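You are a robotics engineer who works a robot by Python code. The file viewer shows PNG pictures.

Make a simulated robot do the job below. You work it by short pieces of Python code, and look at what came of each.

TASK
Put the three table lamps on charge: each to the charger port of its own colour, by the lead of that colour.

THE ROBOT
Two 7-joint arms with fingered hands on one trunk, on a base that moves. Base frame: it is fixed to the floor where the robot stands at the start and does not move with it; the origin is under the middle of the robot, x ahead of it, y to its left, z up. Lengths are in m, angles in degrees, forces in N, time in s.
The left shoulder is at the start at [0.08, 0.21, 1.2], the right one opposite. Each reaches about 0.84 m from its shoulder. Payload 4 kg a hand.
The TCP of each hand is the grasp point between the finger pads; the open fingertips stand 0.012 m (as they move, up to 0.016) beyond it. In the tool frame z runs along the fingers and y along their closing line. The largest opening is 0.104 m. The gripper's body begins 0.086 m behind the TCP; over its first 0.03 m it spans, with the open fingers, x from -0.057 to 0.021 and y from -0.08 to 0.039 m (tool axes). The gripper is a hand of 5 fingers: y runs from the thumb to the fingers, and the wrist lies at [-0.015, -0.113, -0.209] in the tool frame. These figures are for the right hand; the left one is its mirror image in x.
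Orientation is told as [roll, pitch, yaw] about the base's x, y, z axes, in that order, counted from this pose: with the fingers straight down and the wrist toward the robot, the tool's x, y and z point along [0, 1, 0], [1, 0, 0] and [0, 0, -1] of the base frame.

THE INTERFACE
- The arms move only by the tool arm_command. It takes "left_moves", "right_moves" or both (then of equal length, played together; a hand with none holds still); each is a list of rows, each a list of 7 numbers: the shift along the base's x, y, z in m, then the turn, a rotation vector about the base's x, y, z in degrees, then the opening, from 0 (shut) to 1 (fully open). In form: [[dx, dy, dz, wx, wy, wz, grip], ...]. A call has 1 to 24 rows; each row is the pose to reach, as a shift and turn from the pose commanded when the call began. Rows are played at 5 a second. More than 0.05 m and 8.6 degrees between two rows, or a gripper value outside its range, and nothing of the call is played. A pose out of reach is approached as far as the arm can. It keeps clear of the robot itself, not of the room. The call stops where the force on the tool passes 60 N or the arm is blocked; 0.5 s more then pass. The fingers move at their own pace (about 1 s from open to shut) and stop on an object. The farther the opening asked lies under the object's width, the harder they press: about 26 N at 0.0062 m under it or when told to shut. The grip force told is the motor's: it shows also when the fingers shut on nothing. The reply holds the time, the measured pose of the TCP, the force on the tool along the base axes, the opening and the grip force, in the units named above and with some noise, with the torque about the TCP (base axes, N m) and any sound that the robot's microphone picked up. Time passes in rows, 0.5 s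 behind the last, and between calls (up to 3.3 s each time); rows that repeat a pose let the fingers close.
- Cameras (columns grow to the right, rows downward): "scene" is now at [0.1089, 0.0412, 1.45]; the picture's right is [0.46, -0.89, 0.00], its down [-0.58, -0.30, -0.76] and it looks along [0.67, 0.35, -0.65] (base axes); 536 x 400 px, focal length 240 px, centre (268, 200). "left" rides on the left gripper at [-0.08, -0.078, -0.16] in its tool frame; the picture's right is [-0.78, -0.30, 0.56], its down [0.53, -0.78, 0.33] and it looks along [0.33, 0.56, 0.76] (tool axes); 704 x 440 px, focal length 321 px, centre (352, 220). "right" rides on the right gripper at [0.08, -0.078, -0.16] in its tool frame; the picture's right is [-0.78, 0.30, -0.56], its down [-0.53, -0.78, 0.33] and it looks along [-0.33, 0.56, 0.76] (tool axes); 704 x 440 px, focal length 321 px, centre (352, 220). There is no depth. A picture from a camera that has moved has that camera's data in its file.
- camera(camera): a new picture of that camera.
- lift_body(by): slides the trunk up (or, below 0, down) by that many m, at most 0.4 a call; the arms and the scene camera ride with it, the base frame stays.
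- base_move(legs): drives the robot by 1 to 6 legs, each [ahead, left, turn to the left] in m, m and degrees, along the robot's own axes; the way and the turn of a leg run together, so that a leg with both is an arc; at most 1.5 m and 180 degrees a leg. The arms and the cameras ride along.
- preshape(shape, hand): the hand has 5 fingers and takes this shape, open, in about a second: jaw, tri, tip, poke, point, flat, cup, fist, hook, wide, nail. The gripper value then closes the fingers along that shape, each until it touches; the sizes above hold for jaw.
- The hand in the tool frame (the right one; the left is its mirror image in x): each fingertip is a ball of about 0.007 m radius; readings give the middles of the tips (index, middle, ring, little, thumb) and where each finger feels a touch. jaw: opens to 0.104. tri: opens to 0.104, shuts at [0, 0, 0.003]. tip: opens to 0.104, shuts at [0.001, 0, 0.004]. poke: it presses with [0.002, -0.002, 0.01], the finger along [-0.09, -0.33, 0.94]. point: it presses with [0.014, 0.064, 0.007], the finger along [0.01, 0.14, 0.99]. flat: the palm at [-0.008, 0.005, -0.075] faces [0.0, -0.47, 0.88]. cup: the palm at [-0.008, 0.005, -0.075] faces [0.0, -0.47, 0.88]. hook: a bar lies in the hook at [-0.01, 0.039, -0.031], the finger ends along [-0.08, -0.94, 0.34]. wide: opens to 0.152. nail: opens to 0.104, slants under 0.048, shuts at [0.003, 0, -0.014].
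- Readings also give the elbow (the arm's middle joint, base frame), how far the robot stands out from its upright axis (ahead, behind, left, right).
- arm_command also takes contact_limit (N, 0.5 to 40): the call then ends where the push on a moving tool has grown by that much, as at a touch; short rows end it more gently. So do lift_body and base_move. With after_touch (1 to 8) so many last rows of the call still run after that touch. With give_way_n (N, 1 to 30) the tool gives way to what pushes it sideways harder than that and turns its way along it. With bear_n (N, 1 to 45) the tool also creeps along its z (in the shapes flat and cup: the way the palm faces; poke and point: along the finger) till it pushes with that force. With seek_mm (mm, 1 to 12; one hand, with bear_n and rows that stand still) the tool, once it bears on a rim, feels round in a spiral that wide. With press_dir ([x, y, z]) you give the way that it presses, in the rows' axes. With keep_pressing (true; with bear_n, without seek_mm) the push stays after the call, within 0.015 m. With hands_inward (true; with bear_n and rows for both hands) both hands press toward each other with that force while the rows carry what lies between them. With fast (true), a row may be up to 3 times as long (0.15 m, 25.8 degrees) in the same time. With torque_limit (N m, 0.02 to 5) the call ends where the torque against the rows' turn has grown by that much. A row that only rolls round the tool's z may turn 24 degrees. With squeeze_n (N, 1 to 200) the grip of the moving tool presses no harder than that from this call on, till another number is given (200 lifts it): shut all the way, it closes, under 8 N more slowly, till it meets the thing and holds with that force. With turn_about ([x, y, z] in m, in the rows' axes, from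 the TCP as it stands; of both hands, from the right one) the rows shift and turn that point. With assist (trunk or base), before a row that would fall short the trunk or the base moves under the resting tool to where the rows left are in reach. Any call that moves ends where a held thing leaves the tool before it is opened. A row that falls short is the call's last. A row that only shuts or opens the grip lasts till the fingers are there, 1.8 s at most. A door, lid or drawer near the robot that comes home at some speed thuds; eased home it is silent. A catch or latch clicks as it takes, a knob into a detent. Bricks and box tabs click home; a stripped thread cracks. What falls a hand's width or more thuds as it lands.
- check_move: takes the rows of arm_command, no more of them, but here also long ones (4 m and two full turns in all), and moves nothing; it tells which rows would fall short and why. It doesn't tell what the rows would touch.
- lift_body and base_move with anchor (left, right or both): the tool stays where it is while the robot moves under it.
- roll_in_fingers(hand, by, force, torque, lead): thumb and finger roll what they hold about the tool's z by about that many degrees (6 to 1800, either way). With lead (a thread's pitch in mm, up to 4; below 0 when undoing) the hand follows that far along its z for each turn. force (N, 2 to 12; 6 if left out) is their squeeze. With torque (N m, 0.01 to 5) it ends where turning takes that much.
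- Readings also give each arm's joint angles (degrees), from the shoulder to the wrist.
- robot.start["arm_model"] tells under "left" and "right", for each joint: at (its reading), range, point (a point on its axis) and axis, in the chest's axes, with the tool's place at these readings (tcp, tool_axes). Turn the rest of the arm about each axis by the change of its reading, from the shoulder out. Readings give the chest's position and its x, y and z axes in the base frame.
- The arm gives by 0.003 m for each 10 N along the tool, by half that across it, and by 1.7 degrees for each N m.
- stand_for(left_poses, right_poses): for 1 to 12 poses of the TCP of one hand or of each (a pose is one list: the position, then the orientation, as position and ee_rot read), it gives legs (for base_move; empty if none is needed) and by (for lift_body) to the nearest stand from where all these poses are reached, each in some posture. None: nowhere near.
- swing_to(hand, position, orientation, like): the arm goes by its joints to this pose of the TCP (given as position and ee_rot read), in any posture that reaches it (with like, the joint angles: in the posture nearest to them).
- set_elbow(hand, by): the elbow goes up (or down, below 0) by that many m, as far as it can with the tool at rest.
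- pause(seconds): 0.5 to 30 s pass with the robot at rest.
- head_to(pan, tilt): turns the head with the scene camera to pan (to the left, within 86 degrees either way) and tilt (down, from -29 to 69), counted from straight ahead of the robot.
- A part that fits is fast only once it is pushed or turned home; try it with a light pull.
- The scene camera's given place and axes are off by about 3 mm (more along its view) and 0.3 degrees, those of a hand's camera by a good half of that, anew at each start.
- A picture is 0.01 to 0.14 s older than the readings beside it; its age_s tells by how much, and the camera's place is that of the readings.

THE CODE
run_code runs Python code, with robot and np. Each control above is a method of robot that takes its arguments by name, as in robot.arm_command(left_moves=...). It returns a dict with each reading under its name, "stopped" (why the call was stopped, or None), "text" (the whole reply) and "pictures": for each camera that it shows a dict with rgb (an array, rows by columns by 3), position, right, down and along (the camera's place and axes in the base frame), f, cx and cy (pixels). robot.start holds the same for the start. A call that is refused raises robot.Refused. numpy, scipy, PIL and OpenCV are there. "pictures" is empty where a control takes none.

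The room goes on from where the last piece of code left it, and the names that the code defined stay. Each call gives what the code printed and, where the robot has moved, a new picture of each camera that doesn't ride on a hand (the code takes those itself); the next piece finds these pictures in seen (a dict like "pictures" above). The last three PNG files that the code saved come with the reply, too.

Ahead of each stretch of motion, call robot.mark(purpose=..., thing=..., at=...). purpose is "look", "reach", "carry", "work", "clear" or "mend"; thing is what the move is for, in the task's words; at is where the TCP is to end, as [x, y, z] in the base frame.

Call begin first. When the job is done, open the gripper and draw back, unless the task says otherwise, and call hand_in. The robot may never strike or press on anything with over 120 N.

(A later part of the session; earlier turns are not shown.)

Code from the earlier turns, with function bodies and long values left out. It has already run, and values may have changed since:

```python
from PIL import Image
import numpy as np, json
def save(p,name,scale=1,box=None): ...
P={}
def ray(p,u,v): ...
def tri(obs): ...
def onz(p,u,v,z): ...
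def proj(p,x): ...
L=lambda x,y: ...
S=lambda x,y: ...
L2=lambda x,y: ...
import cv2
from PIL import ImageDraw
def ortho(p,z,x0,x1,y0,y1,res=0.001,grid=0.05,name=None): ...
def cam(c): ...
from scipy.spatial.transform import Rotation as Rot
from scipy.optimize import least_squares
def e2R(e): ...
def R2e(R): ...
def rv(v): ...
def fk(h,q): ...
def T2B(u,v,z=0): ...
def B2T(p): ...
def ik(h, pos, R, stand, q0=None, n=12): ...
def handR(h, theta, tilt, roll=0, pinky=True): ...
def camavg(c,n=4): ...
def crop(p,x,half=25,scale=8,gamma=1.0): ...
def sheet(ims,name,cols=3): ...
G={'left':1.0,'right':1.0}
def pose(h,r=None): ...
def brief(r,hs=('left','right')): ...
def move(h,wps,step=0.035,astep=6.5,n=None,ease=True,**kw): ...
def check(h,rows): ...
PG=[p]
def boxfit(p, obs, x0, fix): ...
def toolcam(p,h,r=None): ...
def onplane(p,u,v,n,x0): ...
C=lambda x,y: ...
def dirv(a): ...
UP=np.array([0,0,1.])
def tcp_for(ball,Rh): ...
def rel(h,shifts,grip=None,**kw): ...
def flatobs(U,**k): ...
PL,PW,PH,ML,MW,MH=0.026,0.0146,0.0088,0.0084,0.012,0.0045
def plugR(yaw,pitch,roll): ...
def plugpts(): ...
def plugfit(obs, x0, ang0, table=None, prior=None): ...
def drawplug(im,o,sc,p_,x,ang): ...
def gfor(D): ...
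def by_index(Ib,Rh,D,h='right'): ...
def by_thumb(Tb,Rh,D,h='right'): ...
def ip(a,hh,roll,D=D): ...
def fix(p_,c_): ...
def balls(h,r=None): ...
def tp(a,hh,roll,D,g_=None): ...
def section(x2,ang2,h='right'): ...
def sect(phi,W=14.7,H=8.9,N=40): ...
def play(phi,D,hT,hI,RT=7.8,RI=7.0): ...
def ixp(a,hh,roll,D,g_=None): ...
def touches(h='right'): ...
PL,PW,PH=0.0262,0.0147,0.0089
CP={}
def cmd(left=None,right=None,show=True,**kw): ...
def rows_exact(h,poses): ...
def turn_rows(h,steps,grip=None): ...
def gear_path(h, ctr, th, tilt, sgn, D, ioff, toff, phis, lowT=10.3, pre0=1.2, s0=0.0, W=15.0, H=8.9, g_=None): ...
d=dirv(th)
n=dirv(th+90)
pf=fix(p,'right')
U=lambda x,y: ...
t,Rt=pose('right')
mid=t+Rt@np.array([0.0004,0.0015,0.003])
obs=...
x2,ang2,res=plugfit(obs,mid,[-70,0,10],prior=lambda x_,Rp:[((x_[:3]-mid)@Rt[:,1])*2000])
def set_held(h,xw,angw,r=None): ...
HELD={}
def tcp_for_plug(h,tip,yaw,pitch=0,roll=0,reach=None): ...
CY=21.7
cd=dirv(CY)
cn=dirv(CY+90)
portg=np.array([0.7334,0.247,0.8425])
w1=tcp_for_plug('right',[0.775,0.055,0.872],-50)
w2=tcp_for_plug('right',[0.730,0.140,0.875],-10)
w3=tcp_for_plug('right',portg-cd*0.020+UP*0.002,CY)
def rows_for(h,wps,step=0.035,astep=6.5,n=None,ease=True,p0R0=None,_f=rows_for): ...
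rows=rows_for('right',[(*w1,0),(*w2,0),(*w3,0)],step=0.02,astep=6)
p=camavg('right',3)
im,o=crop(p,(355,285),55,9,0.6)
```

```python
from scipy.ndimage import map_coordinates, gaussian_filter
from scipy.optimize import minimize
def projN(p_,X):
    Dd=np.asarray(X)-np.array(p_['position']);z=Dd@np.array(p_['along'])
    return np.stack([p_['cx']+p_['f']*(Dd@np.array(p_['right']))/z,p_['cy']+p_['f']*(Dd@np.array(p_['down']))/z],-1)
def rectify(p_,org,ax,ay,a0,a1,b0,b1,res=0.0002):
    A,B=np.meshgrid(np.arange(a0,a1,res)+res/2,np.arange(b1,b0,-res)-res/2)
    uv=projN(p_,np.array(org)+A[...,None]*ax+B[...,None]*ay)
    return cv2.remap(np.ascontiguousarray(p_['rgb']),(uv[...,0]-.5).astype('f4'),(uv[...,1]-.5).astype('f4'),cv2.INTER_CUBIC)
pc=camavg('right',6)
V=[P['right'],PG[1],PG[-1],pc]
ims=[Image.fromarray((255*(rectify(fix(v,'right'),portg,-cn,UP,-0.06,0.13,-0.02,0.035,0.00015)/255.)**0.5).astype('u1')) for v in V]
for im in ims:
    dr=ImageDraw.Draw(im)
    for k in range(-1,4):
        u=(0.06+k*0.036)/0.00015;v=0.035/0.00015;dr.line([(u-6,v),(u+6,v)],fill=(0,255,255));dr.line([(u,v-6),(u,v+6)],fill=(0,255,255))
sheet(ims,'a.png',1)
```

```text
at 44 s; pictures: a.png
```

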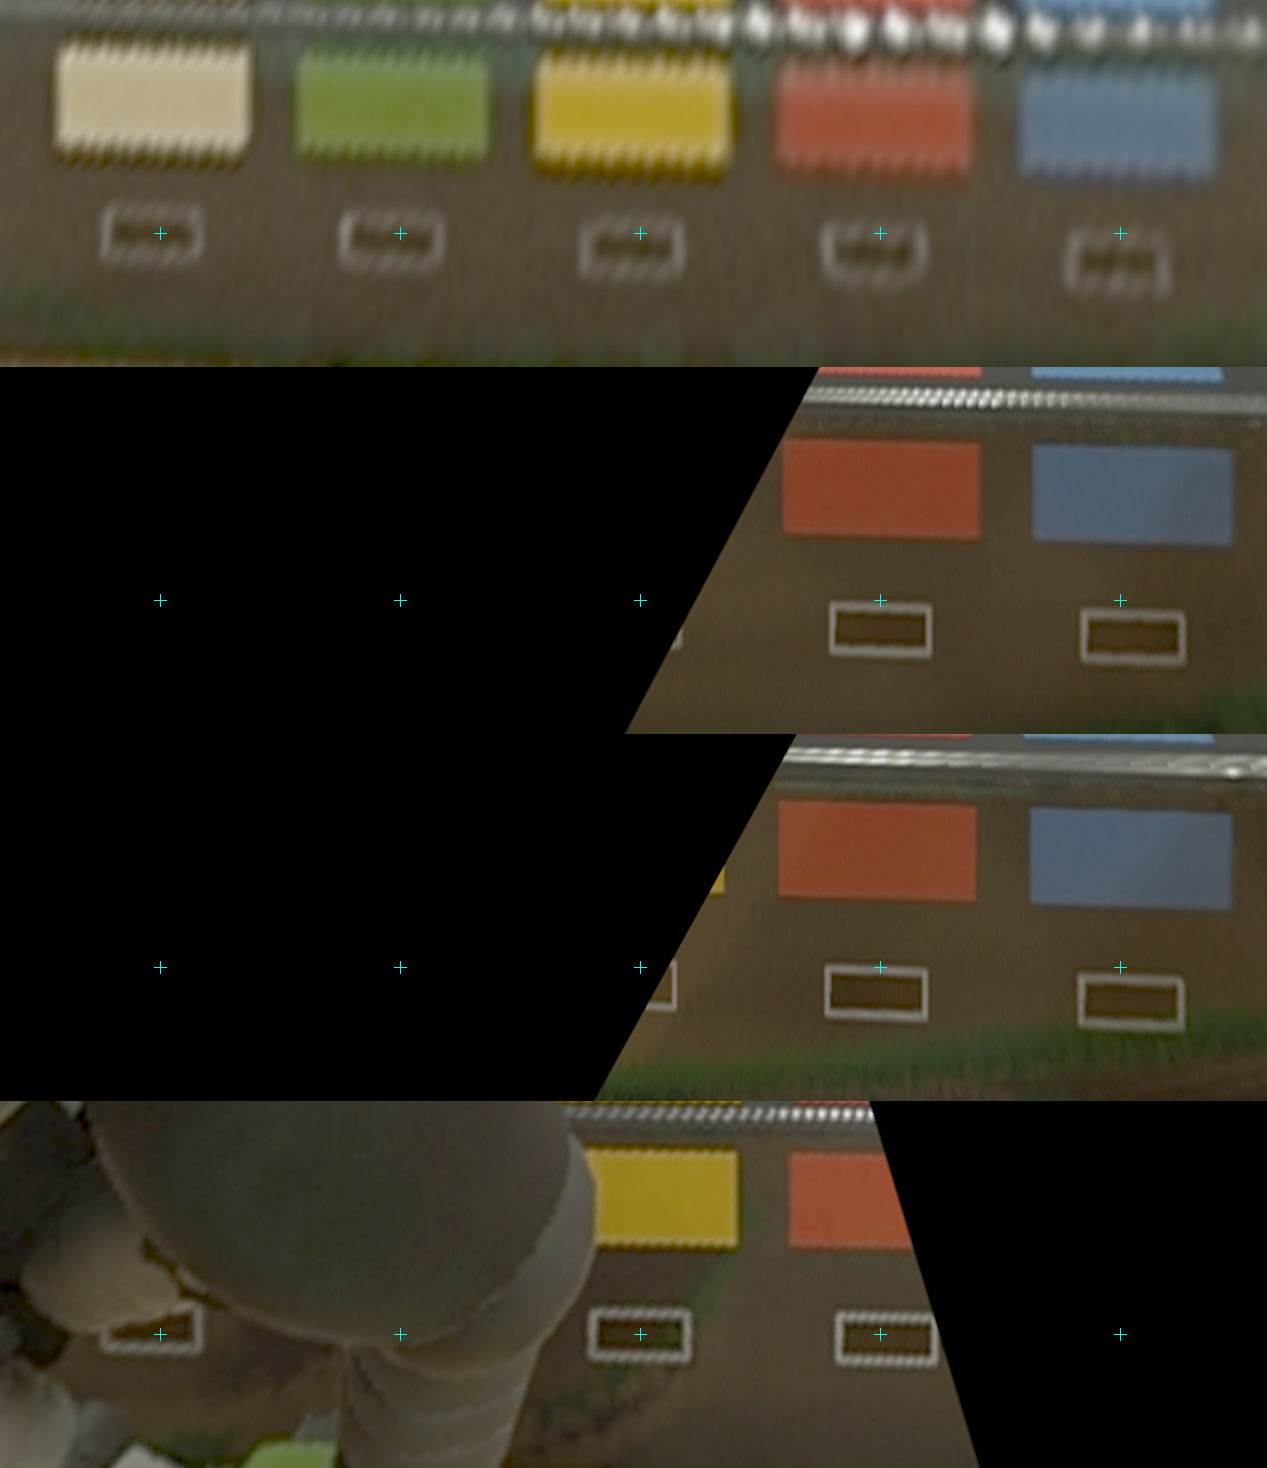

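```python
def find_port(p_,guess,ax,srch=0.007):
    g_=gaussian_filter(p_['rgb'].astype(float).mean(2),0.5)
    w,h_=0.0073,0.00365
    def ring(w,h_):
        s=np.linspace(-1,1,24);s2=np.linspace(-1,1,12)
        return np.r_[np.c_[s*w,0*s+h_],np.c_[s*w,0*s-h_],np.c_[0*s2+w,s2*h_],np.c_[0*s2-w,s2*h_]]
    r0,r1,r2=ring(w,h_),ring(w+.0016,h_+.0018),ring(w-.0016,h_-.0018)
    def sc(ab):
        f=lambda r_:map_coordinates(g_,(projN(p_,guess+(r_[:,:1]+ab[0])*ax+(r_[:,1:]+ab[1])*UP)-.5)[:,::-1].T,order=1,mode='nearest')
        return -np.mean(np.clip(f(r0)-np.maximum(f(r1),f(r2)),-4,60))
    gr=[(a,b) for a in np.arange(-srch/2,srch/2,0.0005) for b in np.arange(-srch,srch,0.0005)]
    ab=min(gr,key=sc);o_=minimize(lambda v:sc(v/1000),np.array(ab)*1000,method='Nelder-Mead',options=dict(xatol=.01,fatol=1e-3,initial_simplex=np.array(ab)*1000+np.array([[0,0],[.3,0],[0,.3]])))
    ab=o_.x/1000
    return projN(p_,guess+ab[0]*ax+ab[1]*UP),o_.x.round(2),round(-o_.fun,1)
OBS=[]  # (cam,pic,port index,uv)
for c_,v,ks in [('right',P['right'],range(-1,4)),('right',PG[1],(2,3)),('right',PG[-1],(2,3)),('right',PG[4],(2,3)),('right',pc,(-1,1,2)),('left',P['left'],range(-1,4))]:
    for k in ks:
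        uv,ab,s_=find_port(fix(v,c_),portg-cn*0.036*k,-cn);print(c_,k,ab,s_);OBS.append((c_,v,k,uv))
def mount(p_,m):
    B=np.array([p_['right'],p_['down'],p_['along']]).T;B2=B@rv(m[3:6]);q=dict(p_)
    q['position']=np.array(p_['position'])+B@np.array(m[:3])/1000;q['right'],q['down'],q['along']=B2.T;return q
def BA(OBS,extra=None):
    pics=list({id(o_[1]):0 for o_ in OBS})
    def f(v):
        M={'right':v[:6],'left':v[6:12]};ch=v[12:17];r=[]
        for c_,p_,k,uv in OBS:
            j=17+3*pics.index(id(p_))
            r.append((projN(mount(p_,M[c_]),ch[:3]/1000-dirv(ch[3]+90)*ch[4]/1000*k+v[j:j+3]/1000)-uv)/0.25)
        r+= [v[:3]/1.7,v[3:6]/0.17,v[6:9]/1.7,v[9:12]/0.17,v[17:]/0.35]
        return np.concatenate(r)
    o_=least_squares(f,np.r_[np.zeros(12),portg*1000,CY,36,np.zeros(3*len(pics))])
    cov=np.linalg.inv(o_.jac.T@o_.jac)
    return o_.x,np.sqrt(np.diag(cov)),o_.fun
v,sd,res=BA(OBS)
np.set_printoptions(suppress=True,linewidth=160)
print(v[:17].round(2));print(sd[:17].round(2));print(v[17:].round(2));print((res[:2*len(OBS)]*0.25).round(2))
```

```text
right -1 [-0.94  0.02] 5.1
right 0 [-0.97 -1.01] 6.2
right 1 [-1.19 -2.1 ] 4.9
right 2 [-0.69 -3.09] 4.7
right 3 [-0.25 -4.16] 3.6
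right 2 [ 0.12 -4.38] 26.6
right 3 [ 1.94 -5.48] 19.7
right 2 [-0.58 -3.82] 30.0
right 3 [ 1.67 -5.16] 21.3
right 2 [-0.58 -3.82] 30.0
right 3 [ 1.67 -5.16] 21.3
right -1 [-1.48  1.39] 8.3
right 1 [-0.01 -0.12] 24.9
right 2 [ 1.09 -0.7 ] 32.7
left -1 [0.41 1.96] 2.3
left 0 [0.2  0.57] 3.4
left 1 [ 0.35 -0.4 ] 4.5
left 2 [ 1.22 -1.61] 4.1
left 3 [ 2.01 -2.72] 4.4
[ -0.42   0.04   0.24   0.04   0.01   0.11   0.35  -0.02  -2.78   0.14   0.15   0.03 730.3  243.92 847.21  20.29  35.8 ]
[1.08 0.54 0.9  0.09 0.08 0.12 1.24 1.21 1.39 0.14 0.13 0.14 0.63 0.62 1.46 0.18 0.11]
[-0.14  0.22 -0.01  0.13 -0.9  -0.31  0.15  0.59 -0.1  -0.21  0.04  0.5   0.07  0.05 -0.08]
[ 0.01  0.01 -0.05 -0.02  0.2   0.04 -0.01 -0.01 -0.01 -0.03 -0.08 -0.2   0.05  0.02 -0.08 -0.    0.12  0.06 -0.08 -0.    0.12  0.06 -0.42  0.3   0.12 -0.09
  0.12 -0.09 -0.22  0.3  -0.05 -0.04  0.13 -0.14  0.04 -0.05  0.1  -0.06]
at 44 s; pictures: none, as the robot has not moved
```

```python
OBS=[o_ for i,o_ in enumerate(OBS) if i not in(9,10)]
def BA(OBS,sp=(36,0.08)):
    pics=list({id(o_[1]):0 for o_ in OBS})
    def f(v):
        M={'right':v[:6],'left':v[6:12]};ch=v[12:17];r=[]
        for c_,p_,k,uv in OBS:
            j=17+3*pics.index(id(p_))
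            r.append((projN(mount(p_,M[c_]),ch[:3]/1000-dirv(ch[3]+90)*ch[4]/1000*k+v[j:j+3]/1000)-uv)/0.25)
        r+= [v[:3]/1.7,v[3:6]/0.17,v[6:9]/1.7,v[9:12]/0.17,v[17:]/0.45,[(ch[4]-sp[0])/sp[1]],[(v[0]+v[4]*3.5+1.5)/0.6,(v[1]-v[3]*3.5+1.2)/0.6]]
        return np.concatenate(r)
    o_=least_squares(f,np.r_[np.zeros(12),portg*1000,CY,36,np.zeros(3*len(pics))])
    return o_.x,np.sqrt(np.diag(np.linalg.inv(o_.jac.T@o_.jac))),o_.fun
v,sd,res=BA(OBS)
print(v[:17].round(2));print(sd[:17].round(2));print(v[17:].round(2));print((res[:2*len(OBS)]*0.25).round(2))
im,o=crop(pc,(340,275),36,14,0.55);im.save('b.png');print(o)
```

```text
[ -1.18  -0.54   0.89   0.03  -0.02   0.02   0.06   0.74  -2.75   0.08   0.14   0.01 730.6  244.88 845.65  20.39  35.93]
[0.61 0.48 0.64 0.09 0.08 0.11 1.19 1.16 1.33 0.13 0.13 0.13 0.57 0.46 0.84 0.16 0.07]
[-0.11  0.39 -0.12  0.18 -0.9  -0.35  0.23  0.49 -0.01 -0.45 -0.02  0.61  0.15  0.04 -0.13]
[-0.15 -0.03 -0.11 -0.03  0.23  0.06  0.09  0.02  0.15  0.02 -0.08 -0.15  0.07  0.05 -0.09  0.01  0.13  0.06 -0.36  0.31  0.13 -0.06  0.11 -0.1  -0.21  0.35
 -0.05 -0.02  0.13 -0.14  0.04 -0.07  0.08 -0.1 ]
(304, 239)
at 44 s; pictures: b.png
```

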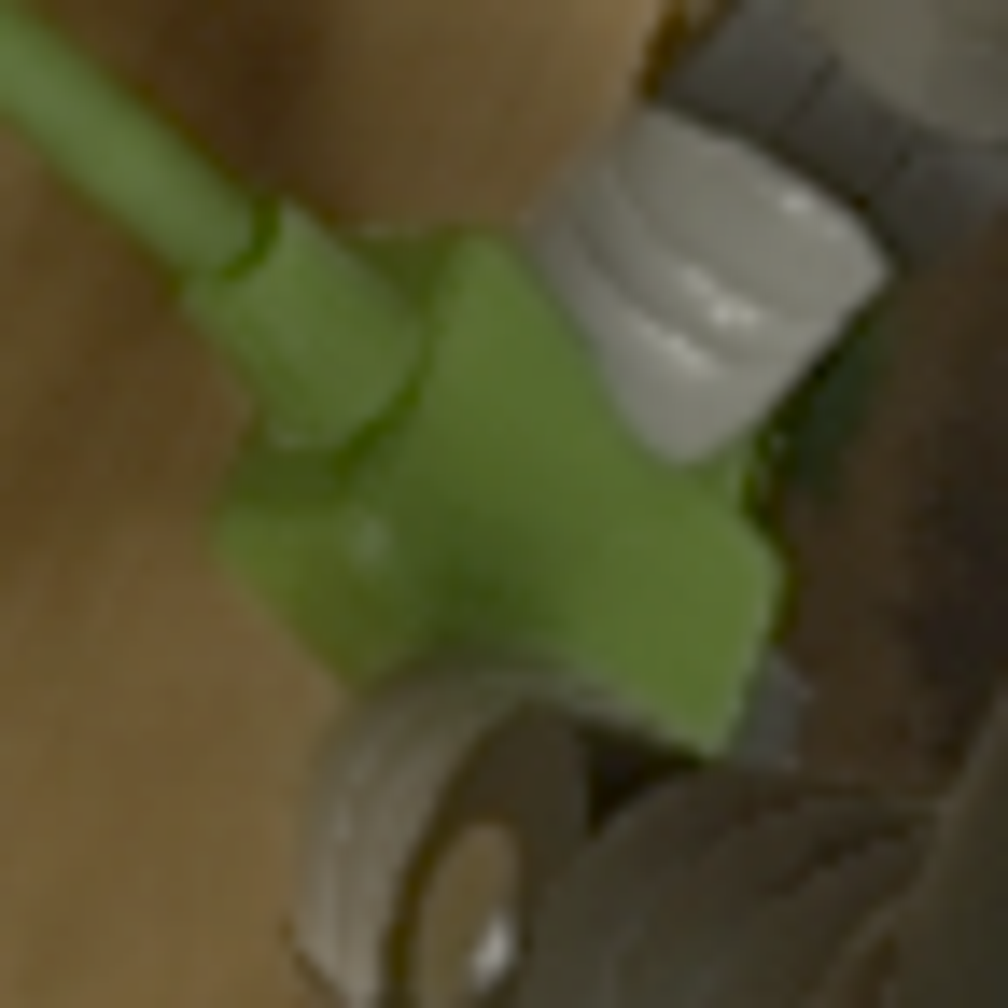

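```python
MNT={'right':v[:6].copy(),'left':v[6:12].copy(),'scene':np.zeros(6)}
def fix(p_,c_): return mount(p_,MNT[c_])
portg=v[12:15]/1000;CY=20.4;cd=dirv(CY);cn=dirv(CY+90)
def tool_from_pic(p_,h):
    # tool pose consistent with the camera pose of a picture
    s=1 if h=='right' else -1
    Bt=np.array([[-0.7757,0.297*s,-0.5569*s],[-0.5354*s,-0.7769,0.3315],[-0.3343*s,0.5553,0.7616]]).T
    B=np.array([p_['right'],p_['down'],p_['along']]).T
    u_,_,vt=np.linalg.svd(B@Bt.T);Rt=u_@vt
    return np.array(p_['position'])-Rt@np.array([0.08*s,-0.078,-0.16]),Rt
print(tool_from_pic(pc,'right')[0],pose('right')[0],CP['right'][0])
PW=0.0152;PP=plugpts()
pf=fix(pc,'right');U=lambda x,y:(o[0]+x/14,o[1]+y/14)
t,Rt=tool_from_pic(pc,'right');mid=t+Rt@np.array([0.0008,0.0026,0.003])
obs=[(pf,'rbr',U(205,540)),(pf,'rtr',U(362,543)),(pf,'rtl',U(478,222)),(pf,'rbl',U(335,232)),(pf,'ftl',U(792,568)),(pf,'mtl',U(814,692))]
x2,ang2,res=plugfit(obs,mid,[21,0,0],prior=lambda x_,Rp:[((x_[:3]-mid)@Rt[:,1])*2000])
print(x2,ang2,res,'rel mid d,n,z',((x2-mid)@cd*1e3).round(1),((x2-mid)@cn*1e3).round(1),((x2-mid)[2]*1e3).round(1))
drawplug(im,o,14,pf,x2,ang2).save('a.png')
tip=x2+plugR(*ang2)@np.array([PL/2+ML,0,0]);print('tip rel port',((tip-portg)@cd*1e3).round(1),((tip-portg)@cn*1e3).round(1),((tip-portg)[2]*1e3).round(1))
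```

```text
[0.695079   0.22960019 0.85178946] [0.6957 0.229  0.8503] [0.69498991 0.23055195 0.85174633]
[0.69613374 0.23233128 0.84372284] [18.59092269  0.16721964 -2.45928761] [-0.4 -0.3  0.  -0.5  0.8  0.7 -0.3  0.5 -0.6 -0.3  0.5 -0.2 -0.1] rel mid d,n,z 1.6 -0.3 -4.9
tip rel port -15.2 -0.4 -1.9
at 44 s; pictures: a.png
```

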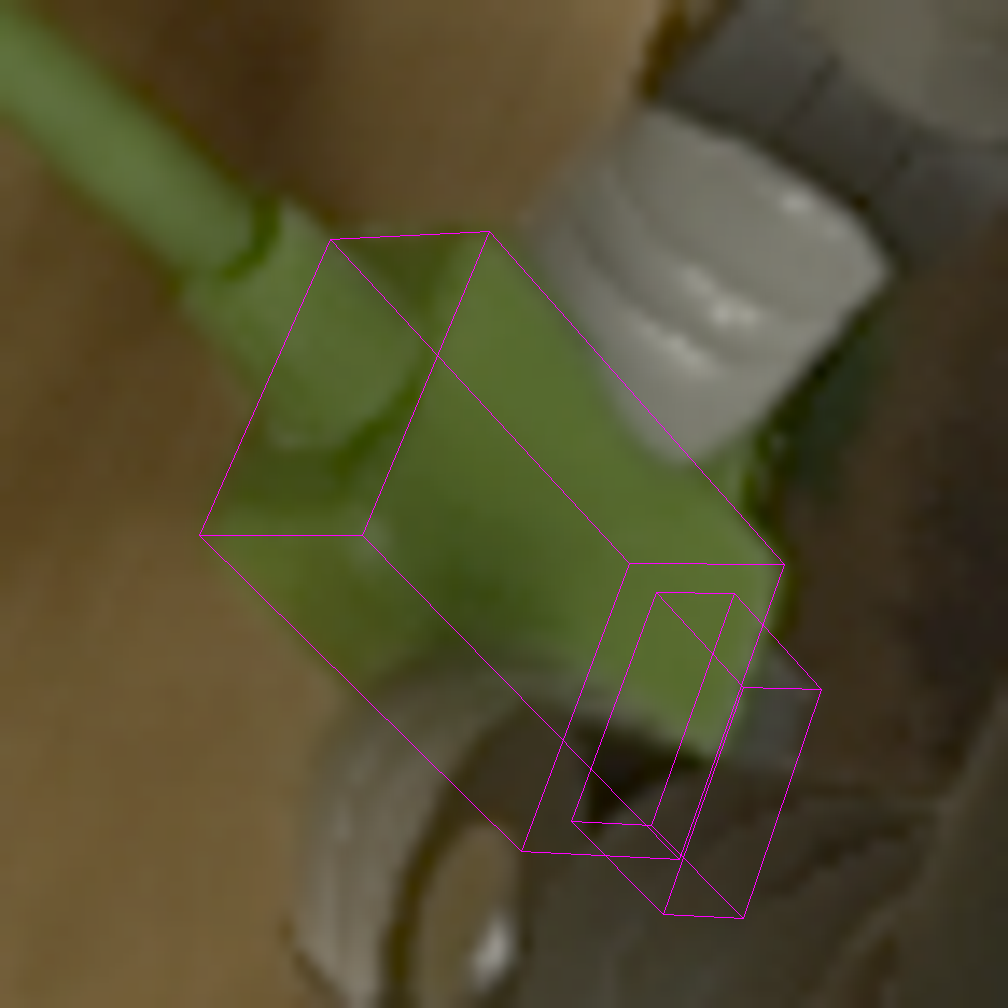

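```python
def correct_rows(h,tip,Rp,tip_goal,Rgoal,t_meas,nrows=3):
    dR=Rot.from_matrix(Rgoal@Rp.T);rows=[]
    for k in range(1,nrows+1):
        f=k/nrows;Rk=Rot.from_rotvec(dR.as_rotvec()*f)
        sh=(tip+(tip_goal-tip)*f+Rk.apply(t_meas-tip))-t_meas
        rows.append(list(sh)+list(np.degrees(Rk.as_rotvec()))+[G[h]])
    return rows
goal=portg+np.array([-0.0004,0,0.0005])
cmd(right=correct_rows('right',tip,plugR(*ang2),goal-cd*0.004,plugR(CY,0,0),t,4))
```

```text
t 45.6 stopped: None {}
  right [0.7056, 0.2343, 0.854] [-22.3, 0.2, 112.0] F [-0.8, -0.2, -0.6] T [0.0, 0.02, 0.01] w 0.0136 gf 17.9
     q [-42.3, 18.3, 36.6, 74.2, 27.7, -69.8, -102.2] elbowT [-0.246  0.124  1.04 ] tips [0.0011, 0.0151, 0.0045] [0.0012, -0.01, 0.0015]
   >> right_touch: [[0.0009, 0.0112, 0.0046], -, -, -, [-0.0002, -0.0057, 0.0023]]
   >> right joints allow a turn about the tool's z of: [50.0, -120.0]
at 46 s; pictures: scene
```

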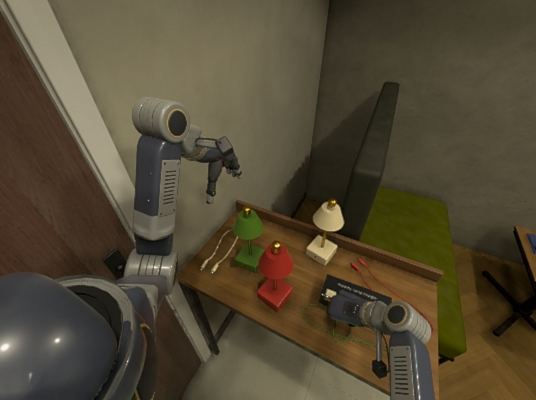

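```python
pc=camavg('right',6);pf=fix(pc,'right')
im,o=crop(pc,(345,278),42,12,0.5);im.save('b.png');print(o)
def drawport(im,o,sc,p_,ctr,ax):
    dr=ImageDraw.Draw(im);pts=[tuple((proj(p_,ctr+a*0.0073*ax+b*0.00365*UP)-o)*sc) for a,b in((-1,-1),(1,-1),(1,1),(-1,1),(-1,-1))]
    dr.line(pts,fill=(0,255,255));return im
t2,Rt2=tool_from_pic(pc,'right')
HELD['right']=(Rt.T@(x2-t),Rt.T@plugR(*ang2))
def held_world(h,t_,R_):
    Rp=R_@HELD[h][1];e=Rot.from_matrix(Rp).as_euler('ZYX',degrees=True);return t_+R_@HELD[h][0],np.array([e[0],-e[1],e[2]])
xw,aw=held_world('right',t2,Rt2);print(xw,aw)
drawplug(im,o,12,pf,xw,aw);drawport(im,o,12,pf,portg,cn);drawport(im,o,12,pf,portg+cn*0.036,cn);im.save('a.png')
for k in(-1,1,2): print(k,find_port(pf,portg-cn*0.036*k,-cn,0.004))
tip=xw+plugR(*aw)@np.array([PL/2+ML,0,0]);print('tip rel port',((tip-portg)@cd*1e3).round(1),((tip-portg)@cn*1e3).round(1),((tip-portg)[2]*1e3).round(1))
```

```text
(303, 236)
[0.70654679 0.2362163  0.84664317] [19.87876039  0.10879995  0.0110833 ]
-1 (array([373.05789231, 254.24702246]), array([-0.54, -0.67]), np.float64(3.0))
1 (array([340.58659255, 352.60938011]), array([-0.33, -0.27]), np.float64(16.7))
2 (array([318.36778214, 419.1981933 ]), array([-0.34, -0.22]), np.float64(26.4))
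tip rel port -4.1 0.1 1.0
at 46 s; pictures: b.png, a.png
```

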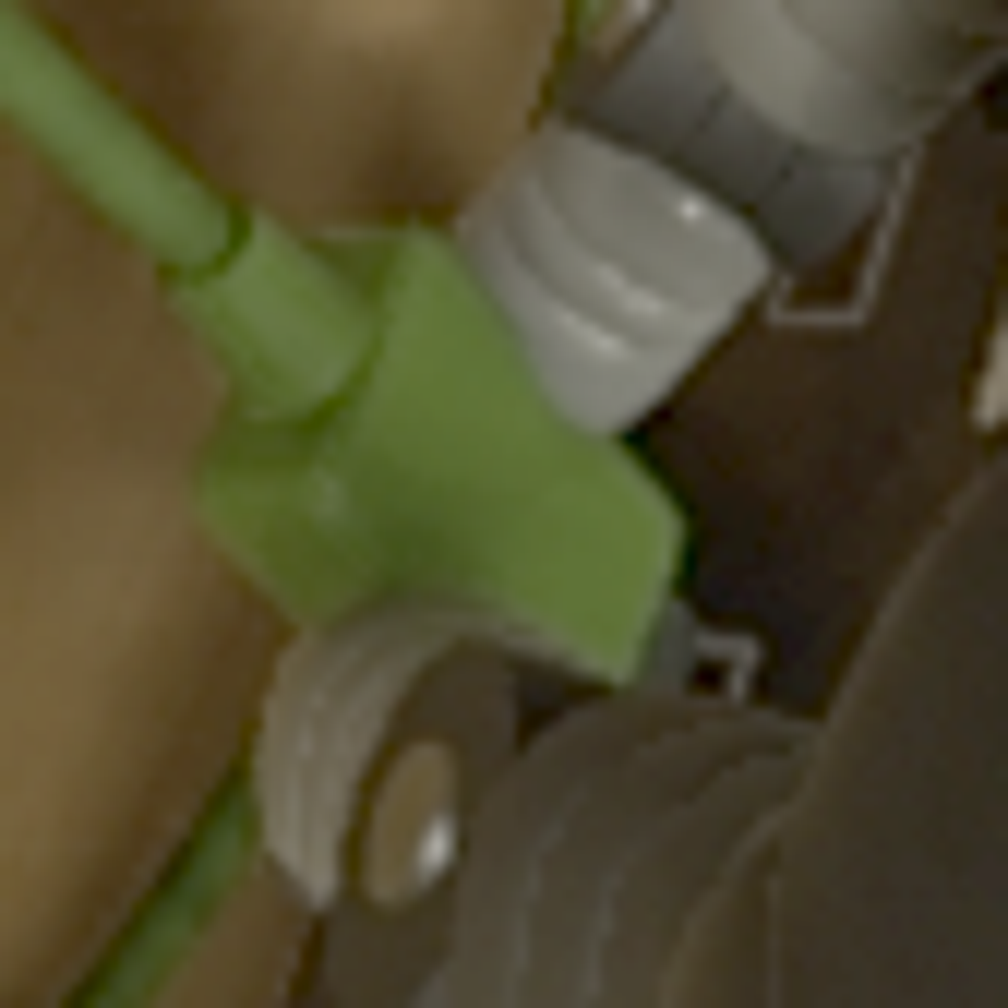

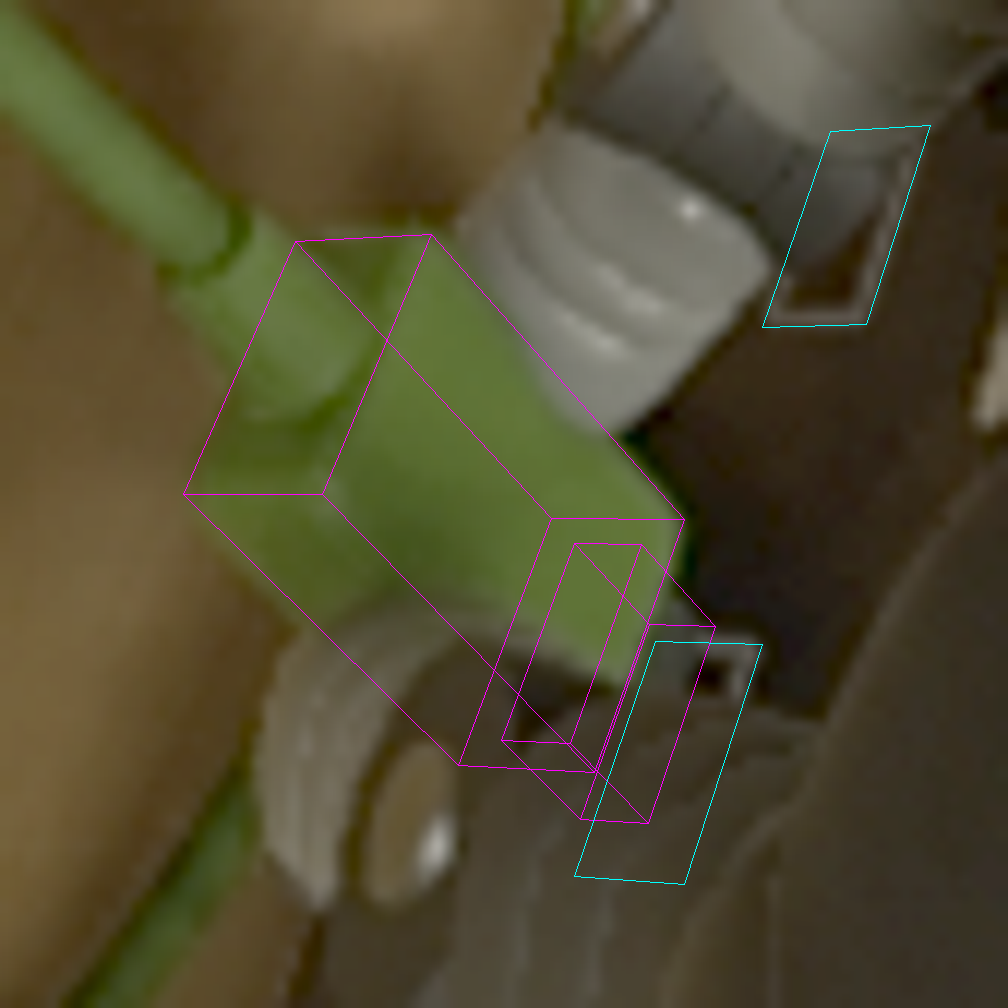

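```python
robot.mark(purpose='work',thing='flat plug of the green lead into the green port',at=list(map(float,t2+cd*0.0125)))
off=-UP*0.0006+cn*0.0002
r=rel('right',[off+cd*0.0015*k for k in range(1,10)],contact_limit=4)
print('advance',(pose('right')[0]-t2)@cd*1e3,(pose('right')[0]-t2)@cn*1e3,(pose('right')[0]-t2)[2]*1e3)
pc=cam('right');pf=fix(pc,'right')
im,o=crop(pc,(345,278),42,12,0.5);im.save('b.png')
for k in(1,2): print(k,find_port(pf,portg-cn*0.036*k,-cn,0.006))
```

```text
t 48.0 stopped: stopped in row 8 (right hand): the force on the tool changed by as much as was asked; the commanded pose now lies on the row's line, as far along as the tool got {}
  right [0.7116, 0.2363, 0.8545] [-22.3, 0.2, 112.1] F [-3.0, -0.1, -0.1] T [0.0, 0.02, 0.0] w 0.0137 gf 18.2
     q [-41.2, 20.0, 36.4, 72.2, 27.1, -69.7, -103.0] elbowT [-0.236  0.124  1.043] tips [0.0011, 0.0151, 0.0045] [0.0012, -0.01, 0.0015]
   >> right_touch: [[0.0013, 0.0111, 0.0037], -, -, -, [0.001, -0.0063, 0.0022]]
   >> right joints allow a turn about the tool's z of: [50.0, -120.0]
   >> stopped in row 8 (right hand): the force on the tool changed by as much as was asked; the commanded pose now lies on the row's line, as far along as the tool got
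advance 6.650980645954415 0.8981554020002022 -0.10711396674512041
1 (array([334.28286843, 349.68631146]), array([ 1.24, -0.15]), np.float64(17.0))
2 (array([310.55118895, 417.85876189]), array([ 1.2 , -0.15]), np.float64(23.8))
at 48 s; pictures: scene, b.png
```

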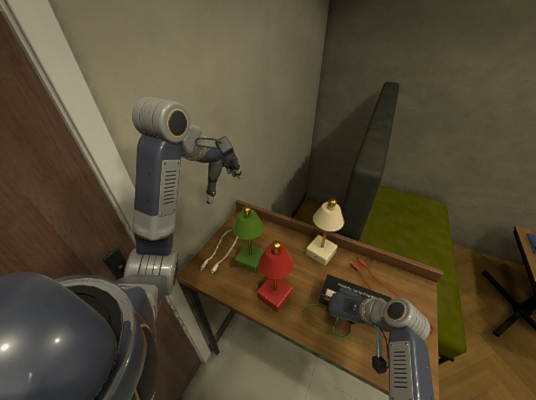

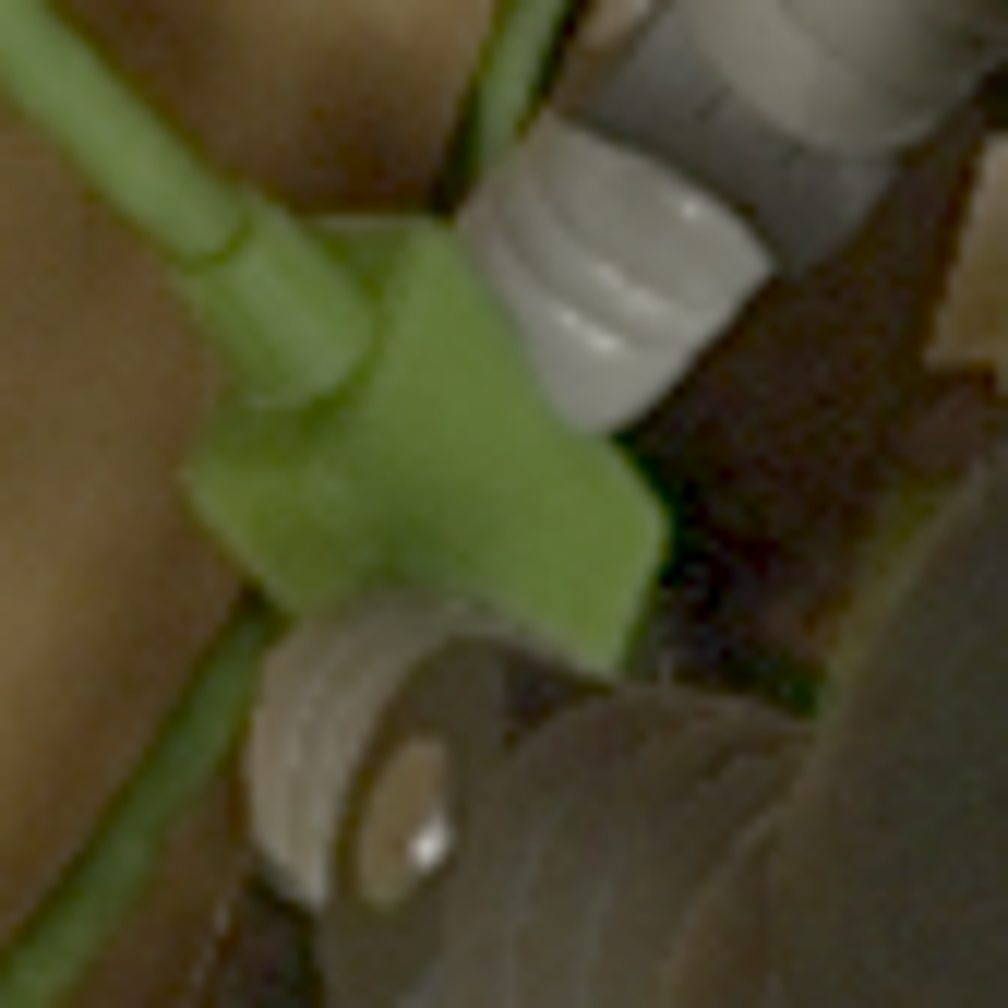

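```python
pc=camavg('right',6);pf=fix(pc,'right')
im,o=crop(pc,(345,278),42,12,0.45);im.save('b.png')
pp=[find_port(pf,portg-cn*0.036*k,-cn,0.006) for k in(1,2)];print(pp)
t3,Rt3=tool_from_pic(pc,'right');print((t3-t2)@cd*1e3,(t3-t2)@cn*1e3,(t3-t2)[2]*1e3)
xw,aw=held_world('right',t3,Rt3)
ab=np.mean([q_[1] for q_ in pp],0)/1000
drawplug(im,o,12,pf,xw,aw);drawport(im,o,12,pf,portg-cn*ab[0]+UP*ab[1],cn);im.save('a.png')
```

```text
[(array([334.25089071, 349.69475396]), array([ 1.25, -0.17]), np.float64(17.3)), (array([310.53434113, 417.88773085]), array([ 1.22, -0.15]), np.float64(24.1))]
7.20913436040097 -0.47051865901460266 -0.3402577383330163
at 48 s; pictures: b.png, a.png
```

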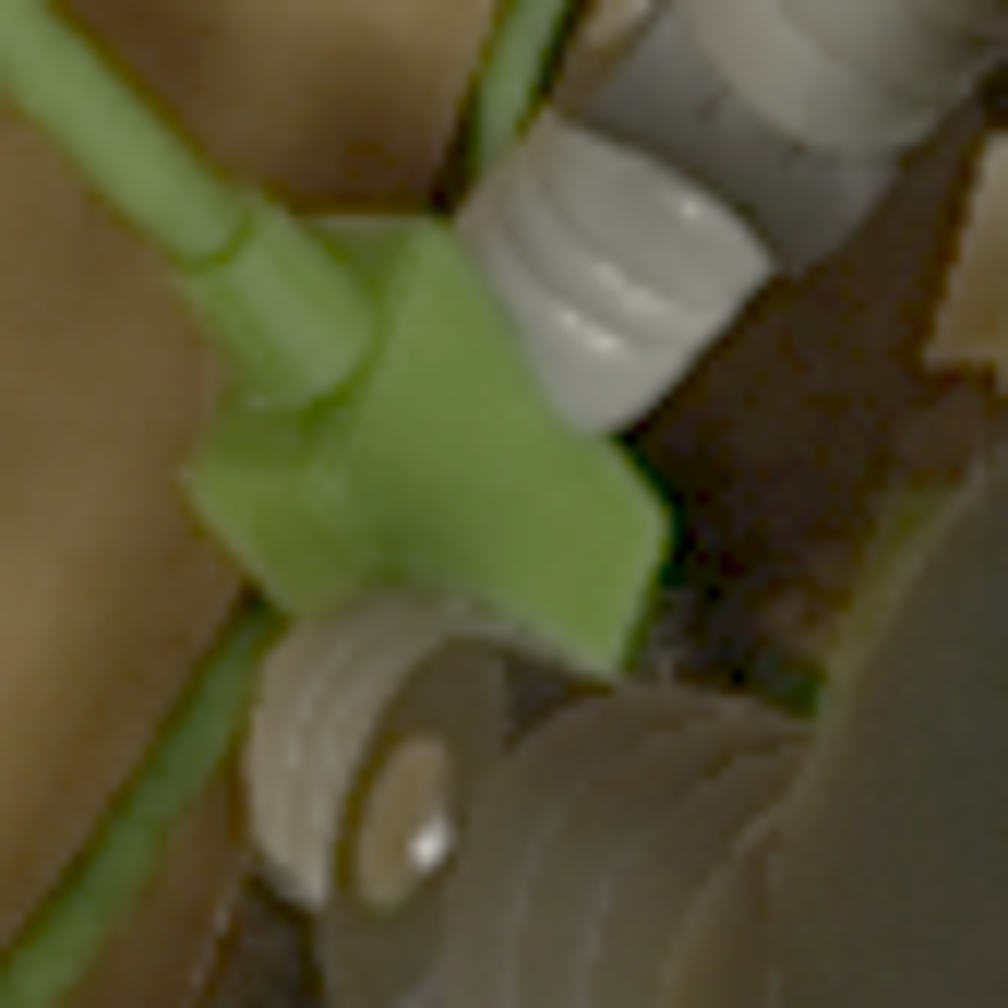

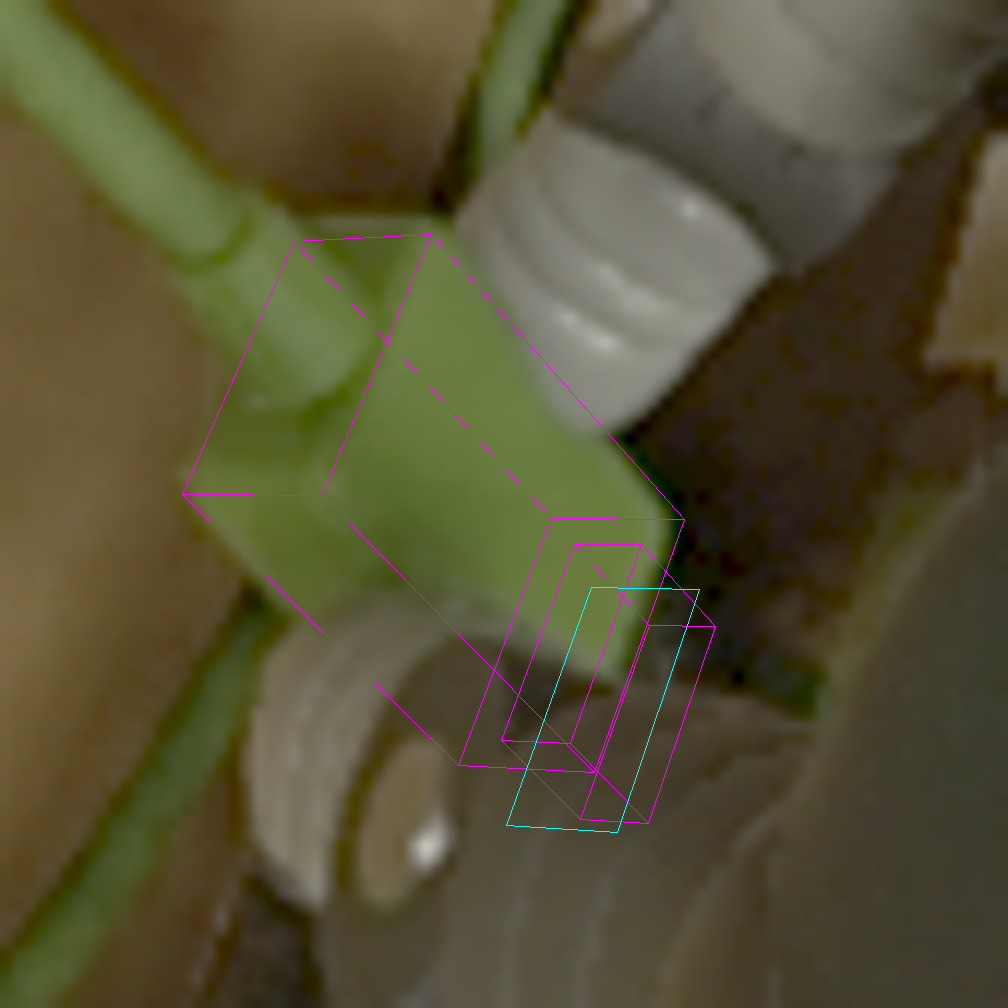

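```python
r=rel('right',[cd*0.001*k for k in range(1,9)],contact_limit=6)
print('advance',(pose('right')[0]-t2)@cd*1e3,(pose('right')[0]-t2)@cn*1e3,(pose('right')[0]-t2)[2]*1e3)
pc=camavg('right',3);pf=fix(pc,'right')
im,o=crop(pc,(345,278),42,12,0.45);im.save('b.png')
for k in(1,2): print(k,find_port(pf,portg-cn*0.036*k,-cn,0.008))
```

```text
t 49.9 stopped: stopped in row 7 (right hand): the force on the tool changed by as much as was asked; the commanded pose now lies on the row's line, as far along as the tool got {}
  right [0.7145, 0.235, 0.853] [-22.2, 0.3, 112.0] F [-1.8, -1.4, 0.7] T [0.02, -0.03, -0.09] w 0.0136 gf 17.5
     q [-40.6, 20.5, 36.3, 71.6, 26.8, -70.0, -103.2] elbowT [-0.237  0.129  1.043] tips [0.0059, 0.0142, 0.0047] [0.001, -0.0125, 0.0017]
   >> right_touch: [[0.0056, 0.0099, 0.0039], -, -, -, [0.0017, -0.0063, 0.002]]
   >> right joints allow a turn about the tool's z of: [50.0, -120.0]
   >> stopped in row 7 (right hand): the force on the tool changed by as much as was asked; the commanded pose now lies on the row's line, as far along as the tool got
advance 8.915954753962543 -1.3311701215725478 -1.6071139667451773
1 (array([333.15725214, 345.41086323]), array([0.6 , 1.13]), np.float64(15.7))
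2 (array([309.24063536, 413.20153646]), array([0.43, 1.14]), np.float64(23.7))
at 50 s; pictures: scene, b.png
```

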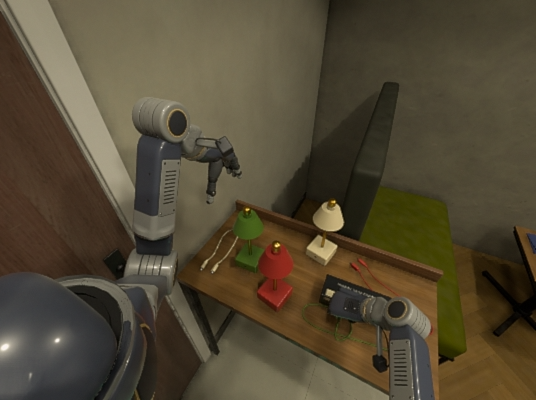

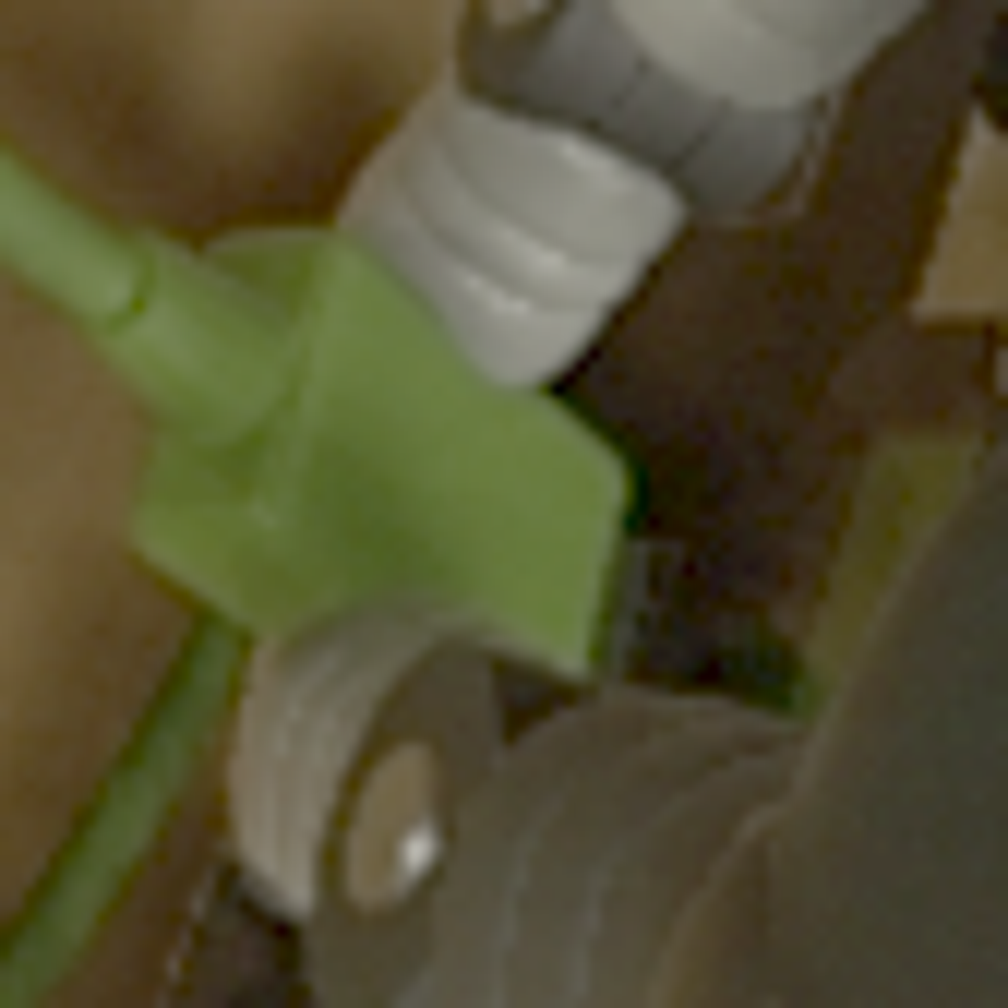

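```python
pc=camavg('right',10);pf=fix(pc,'right')
a=pc['rgb'].astype(float)
im,o=crop(pc,(345,278),42,12,0.45)
im2,o2=crop(dict(pc,rgb=np.clip(a*4,0,255).astype('u1')),(355,285),18,28,0.8);im2.save('b.png');print(o2)
U=lambda x,y:(o[0]+x/12,o[1]+y/12)
t,Rt=tool_from_pic(pc,'right');mid=t+Rt@np.array([0.0035,0.0015,0.003])
obs=[(pf,'rbr',U(125,535)),(pf,'rtr',U(268,517)),(pf,'rtl',U(345,225)),(pf,'rbl',U(205,245)),(pf,'ftl',U(638,470))]
x2,ang2,res=plugfit(obs,mid,[30,0,0],prior=lambda x_,Rp:[((x_[:3]-mid)@Rt[:,1])*2000])
ab=np.mean([find_port(pf,portg-cn*0.036*k,-cn,0.006)[1] for k in(1,2)],0)/1000;pv=portg-cn*ab[0]+UP*ab[1]
print(x2,ang2,res,'rel mid d,n,z',((x2-mid)@cd*1e3).round(1),((x2-mid)@cn*1e3).round(1),((x2-mid)[2]*1e3).round(1))
def relport(pt,pv,d_=None): 
    d_=cd if d_ is None else d_
    return np.array([(pt-pv)@d_,(pt-pv)@np.cross(UP,d_),(pt-pv)[2]]).round(5)*1e3
for k in('mtl','mtr','mbl','mbr'): print(k,relport(x2+plugR(*ang2)@PP[k],pv))
drawplug(im,o,12,pf,x2,ang2);drawport(im,o,12,pf,pv,cn);im.save('a.png')
```

```text
(337, 267)
[0.71375864 0.23621388 0.84656155] [27.06260156  1.72510467 -3.58274307] [ 0.2 -0.6 -0.1 -0.2 -0.1  0.5  0.2  0.5 -0.1 -0.4 -0.2] rel mid d,n,z 0.8 -0.1 -4.5
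mtl [1.77 6.82 2.29]
mtr [ 3.14 -5.07  3.04]
mbl [ 1.94  6.56 -2.2 ]
mbr [ 3.31 -5.34 -1.45]
at 50 s; pictures: b.png, a.png
```

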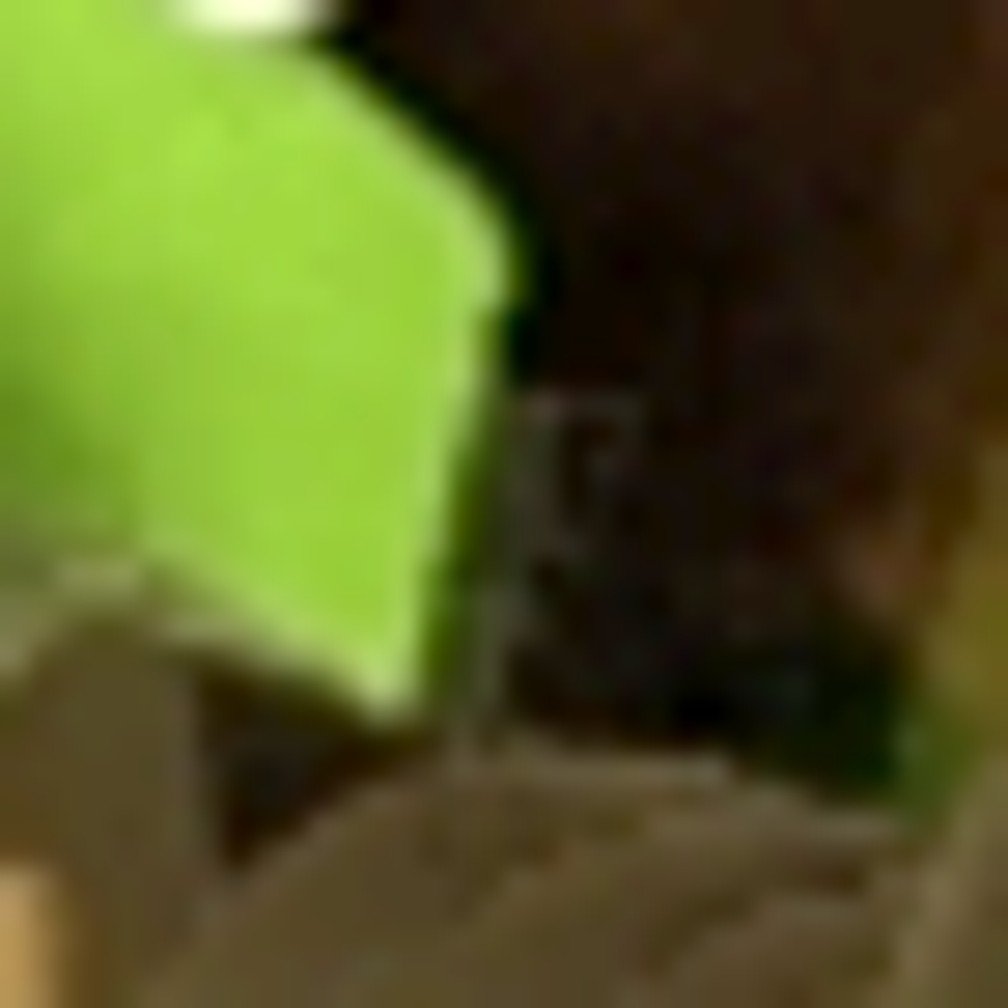

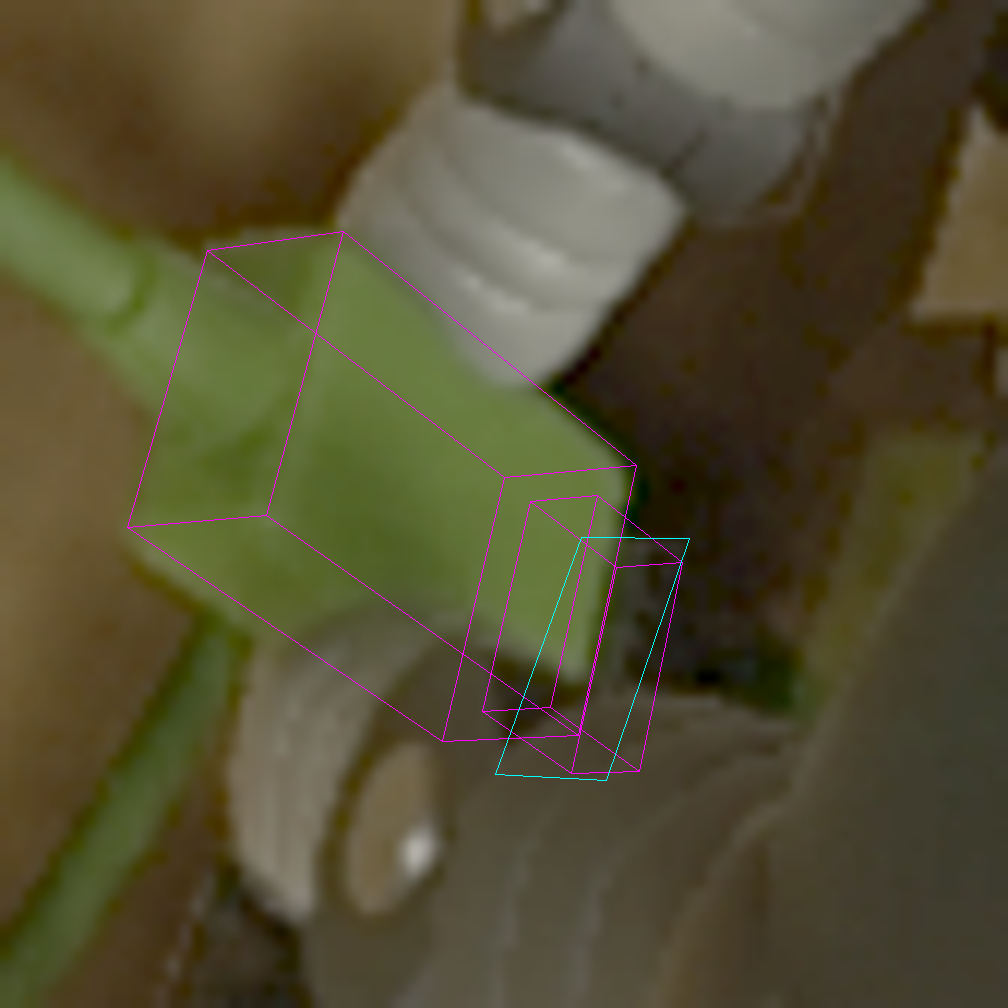

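```python
robot.mark(purpose='mend',thing='flat plug of the green lead',at=list(map(float,t-cd*0.018-UP*0.021)))
rel('right',[-cd*0.004,-cd*0.010,-cd*0.016-UP*0.003,-cd*0.018-UP*0.009,-cd*0.018-UP*0.015])
pc=cam('right');pf=fix(pc,'right')
im,o=crop(pc,(345,278),42,12,0.5);im.save('b.png');save(pc,'r.png',1.5)
print([find_port(pf,portg-cn*0.036*k,-cn,0.006)[1:] for k in(-1,1,2)])
```

```text
t 51.3 stopped: None {}
  right [0.6978, 0.2304, 0.8377] [-22.1, 0.3, 112.2] F [-0.6, -0.3, 0.3] T [0.04, -0.02, -0.02] w 0.0139 gf 17.5
     q [-42.5, 16.6, 35.8, 73.0, 29.1, -67.4, -103.0] elbowT [-0.251  0.116  1.038] tips [0.0053, 0.0144, 0.0038] [0.0043, -0.0122, 0.0024]
   >> right_touch: [[0.0051, 0.0094, 0.004], -, -, -, [0.0053, -0.006, 0.0019]]
   >> right joints allow a turn about the tool's z of: [50.0, -120.0]
[(array([ 8.45, -2.77]), np.float64(2.1)), (array([-0.95,  0.06]), np.float64(18.0)), (array([-0.23,  0.19]), np.float64(23.0))]
at 51 s; pictures: scene, b.png, r.png
```

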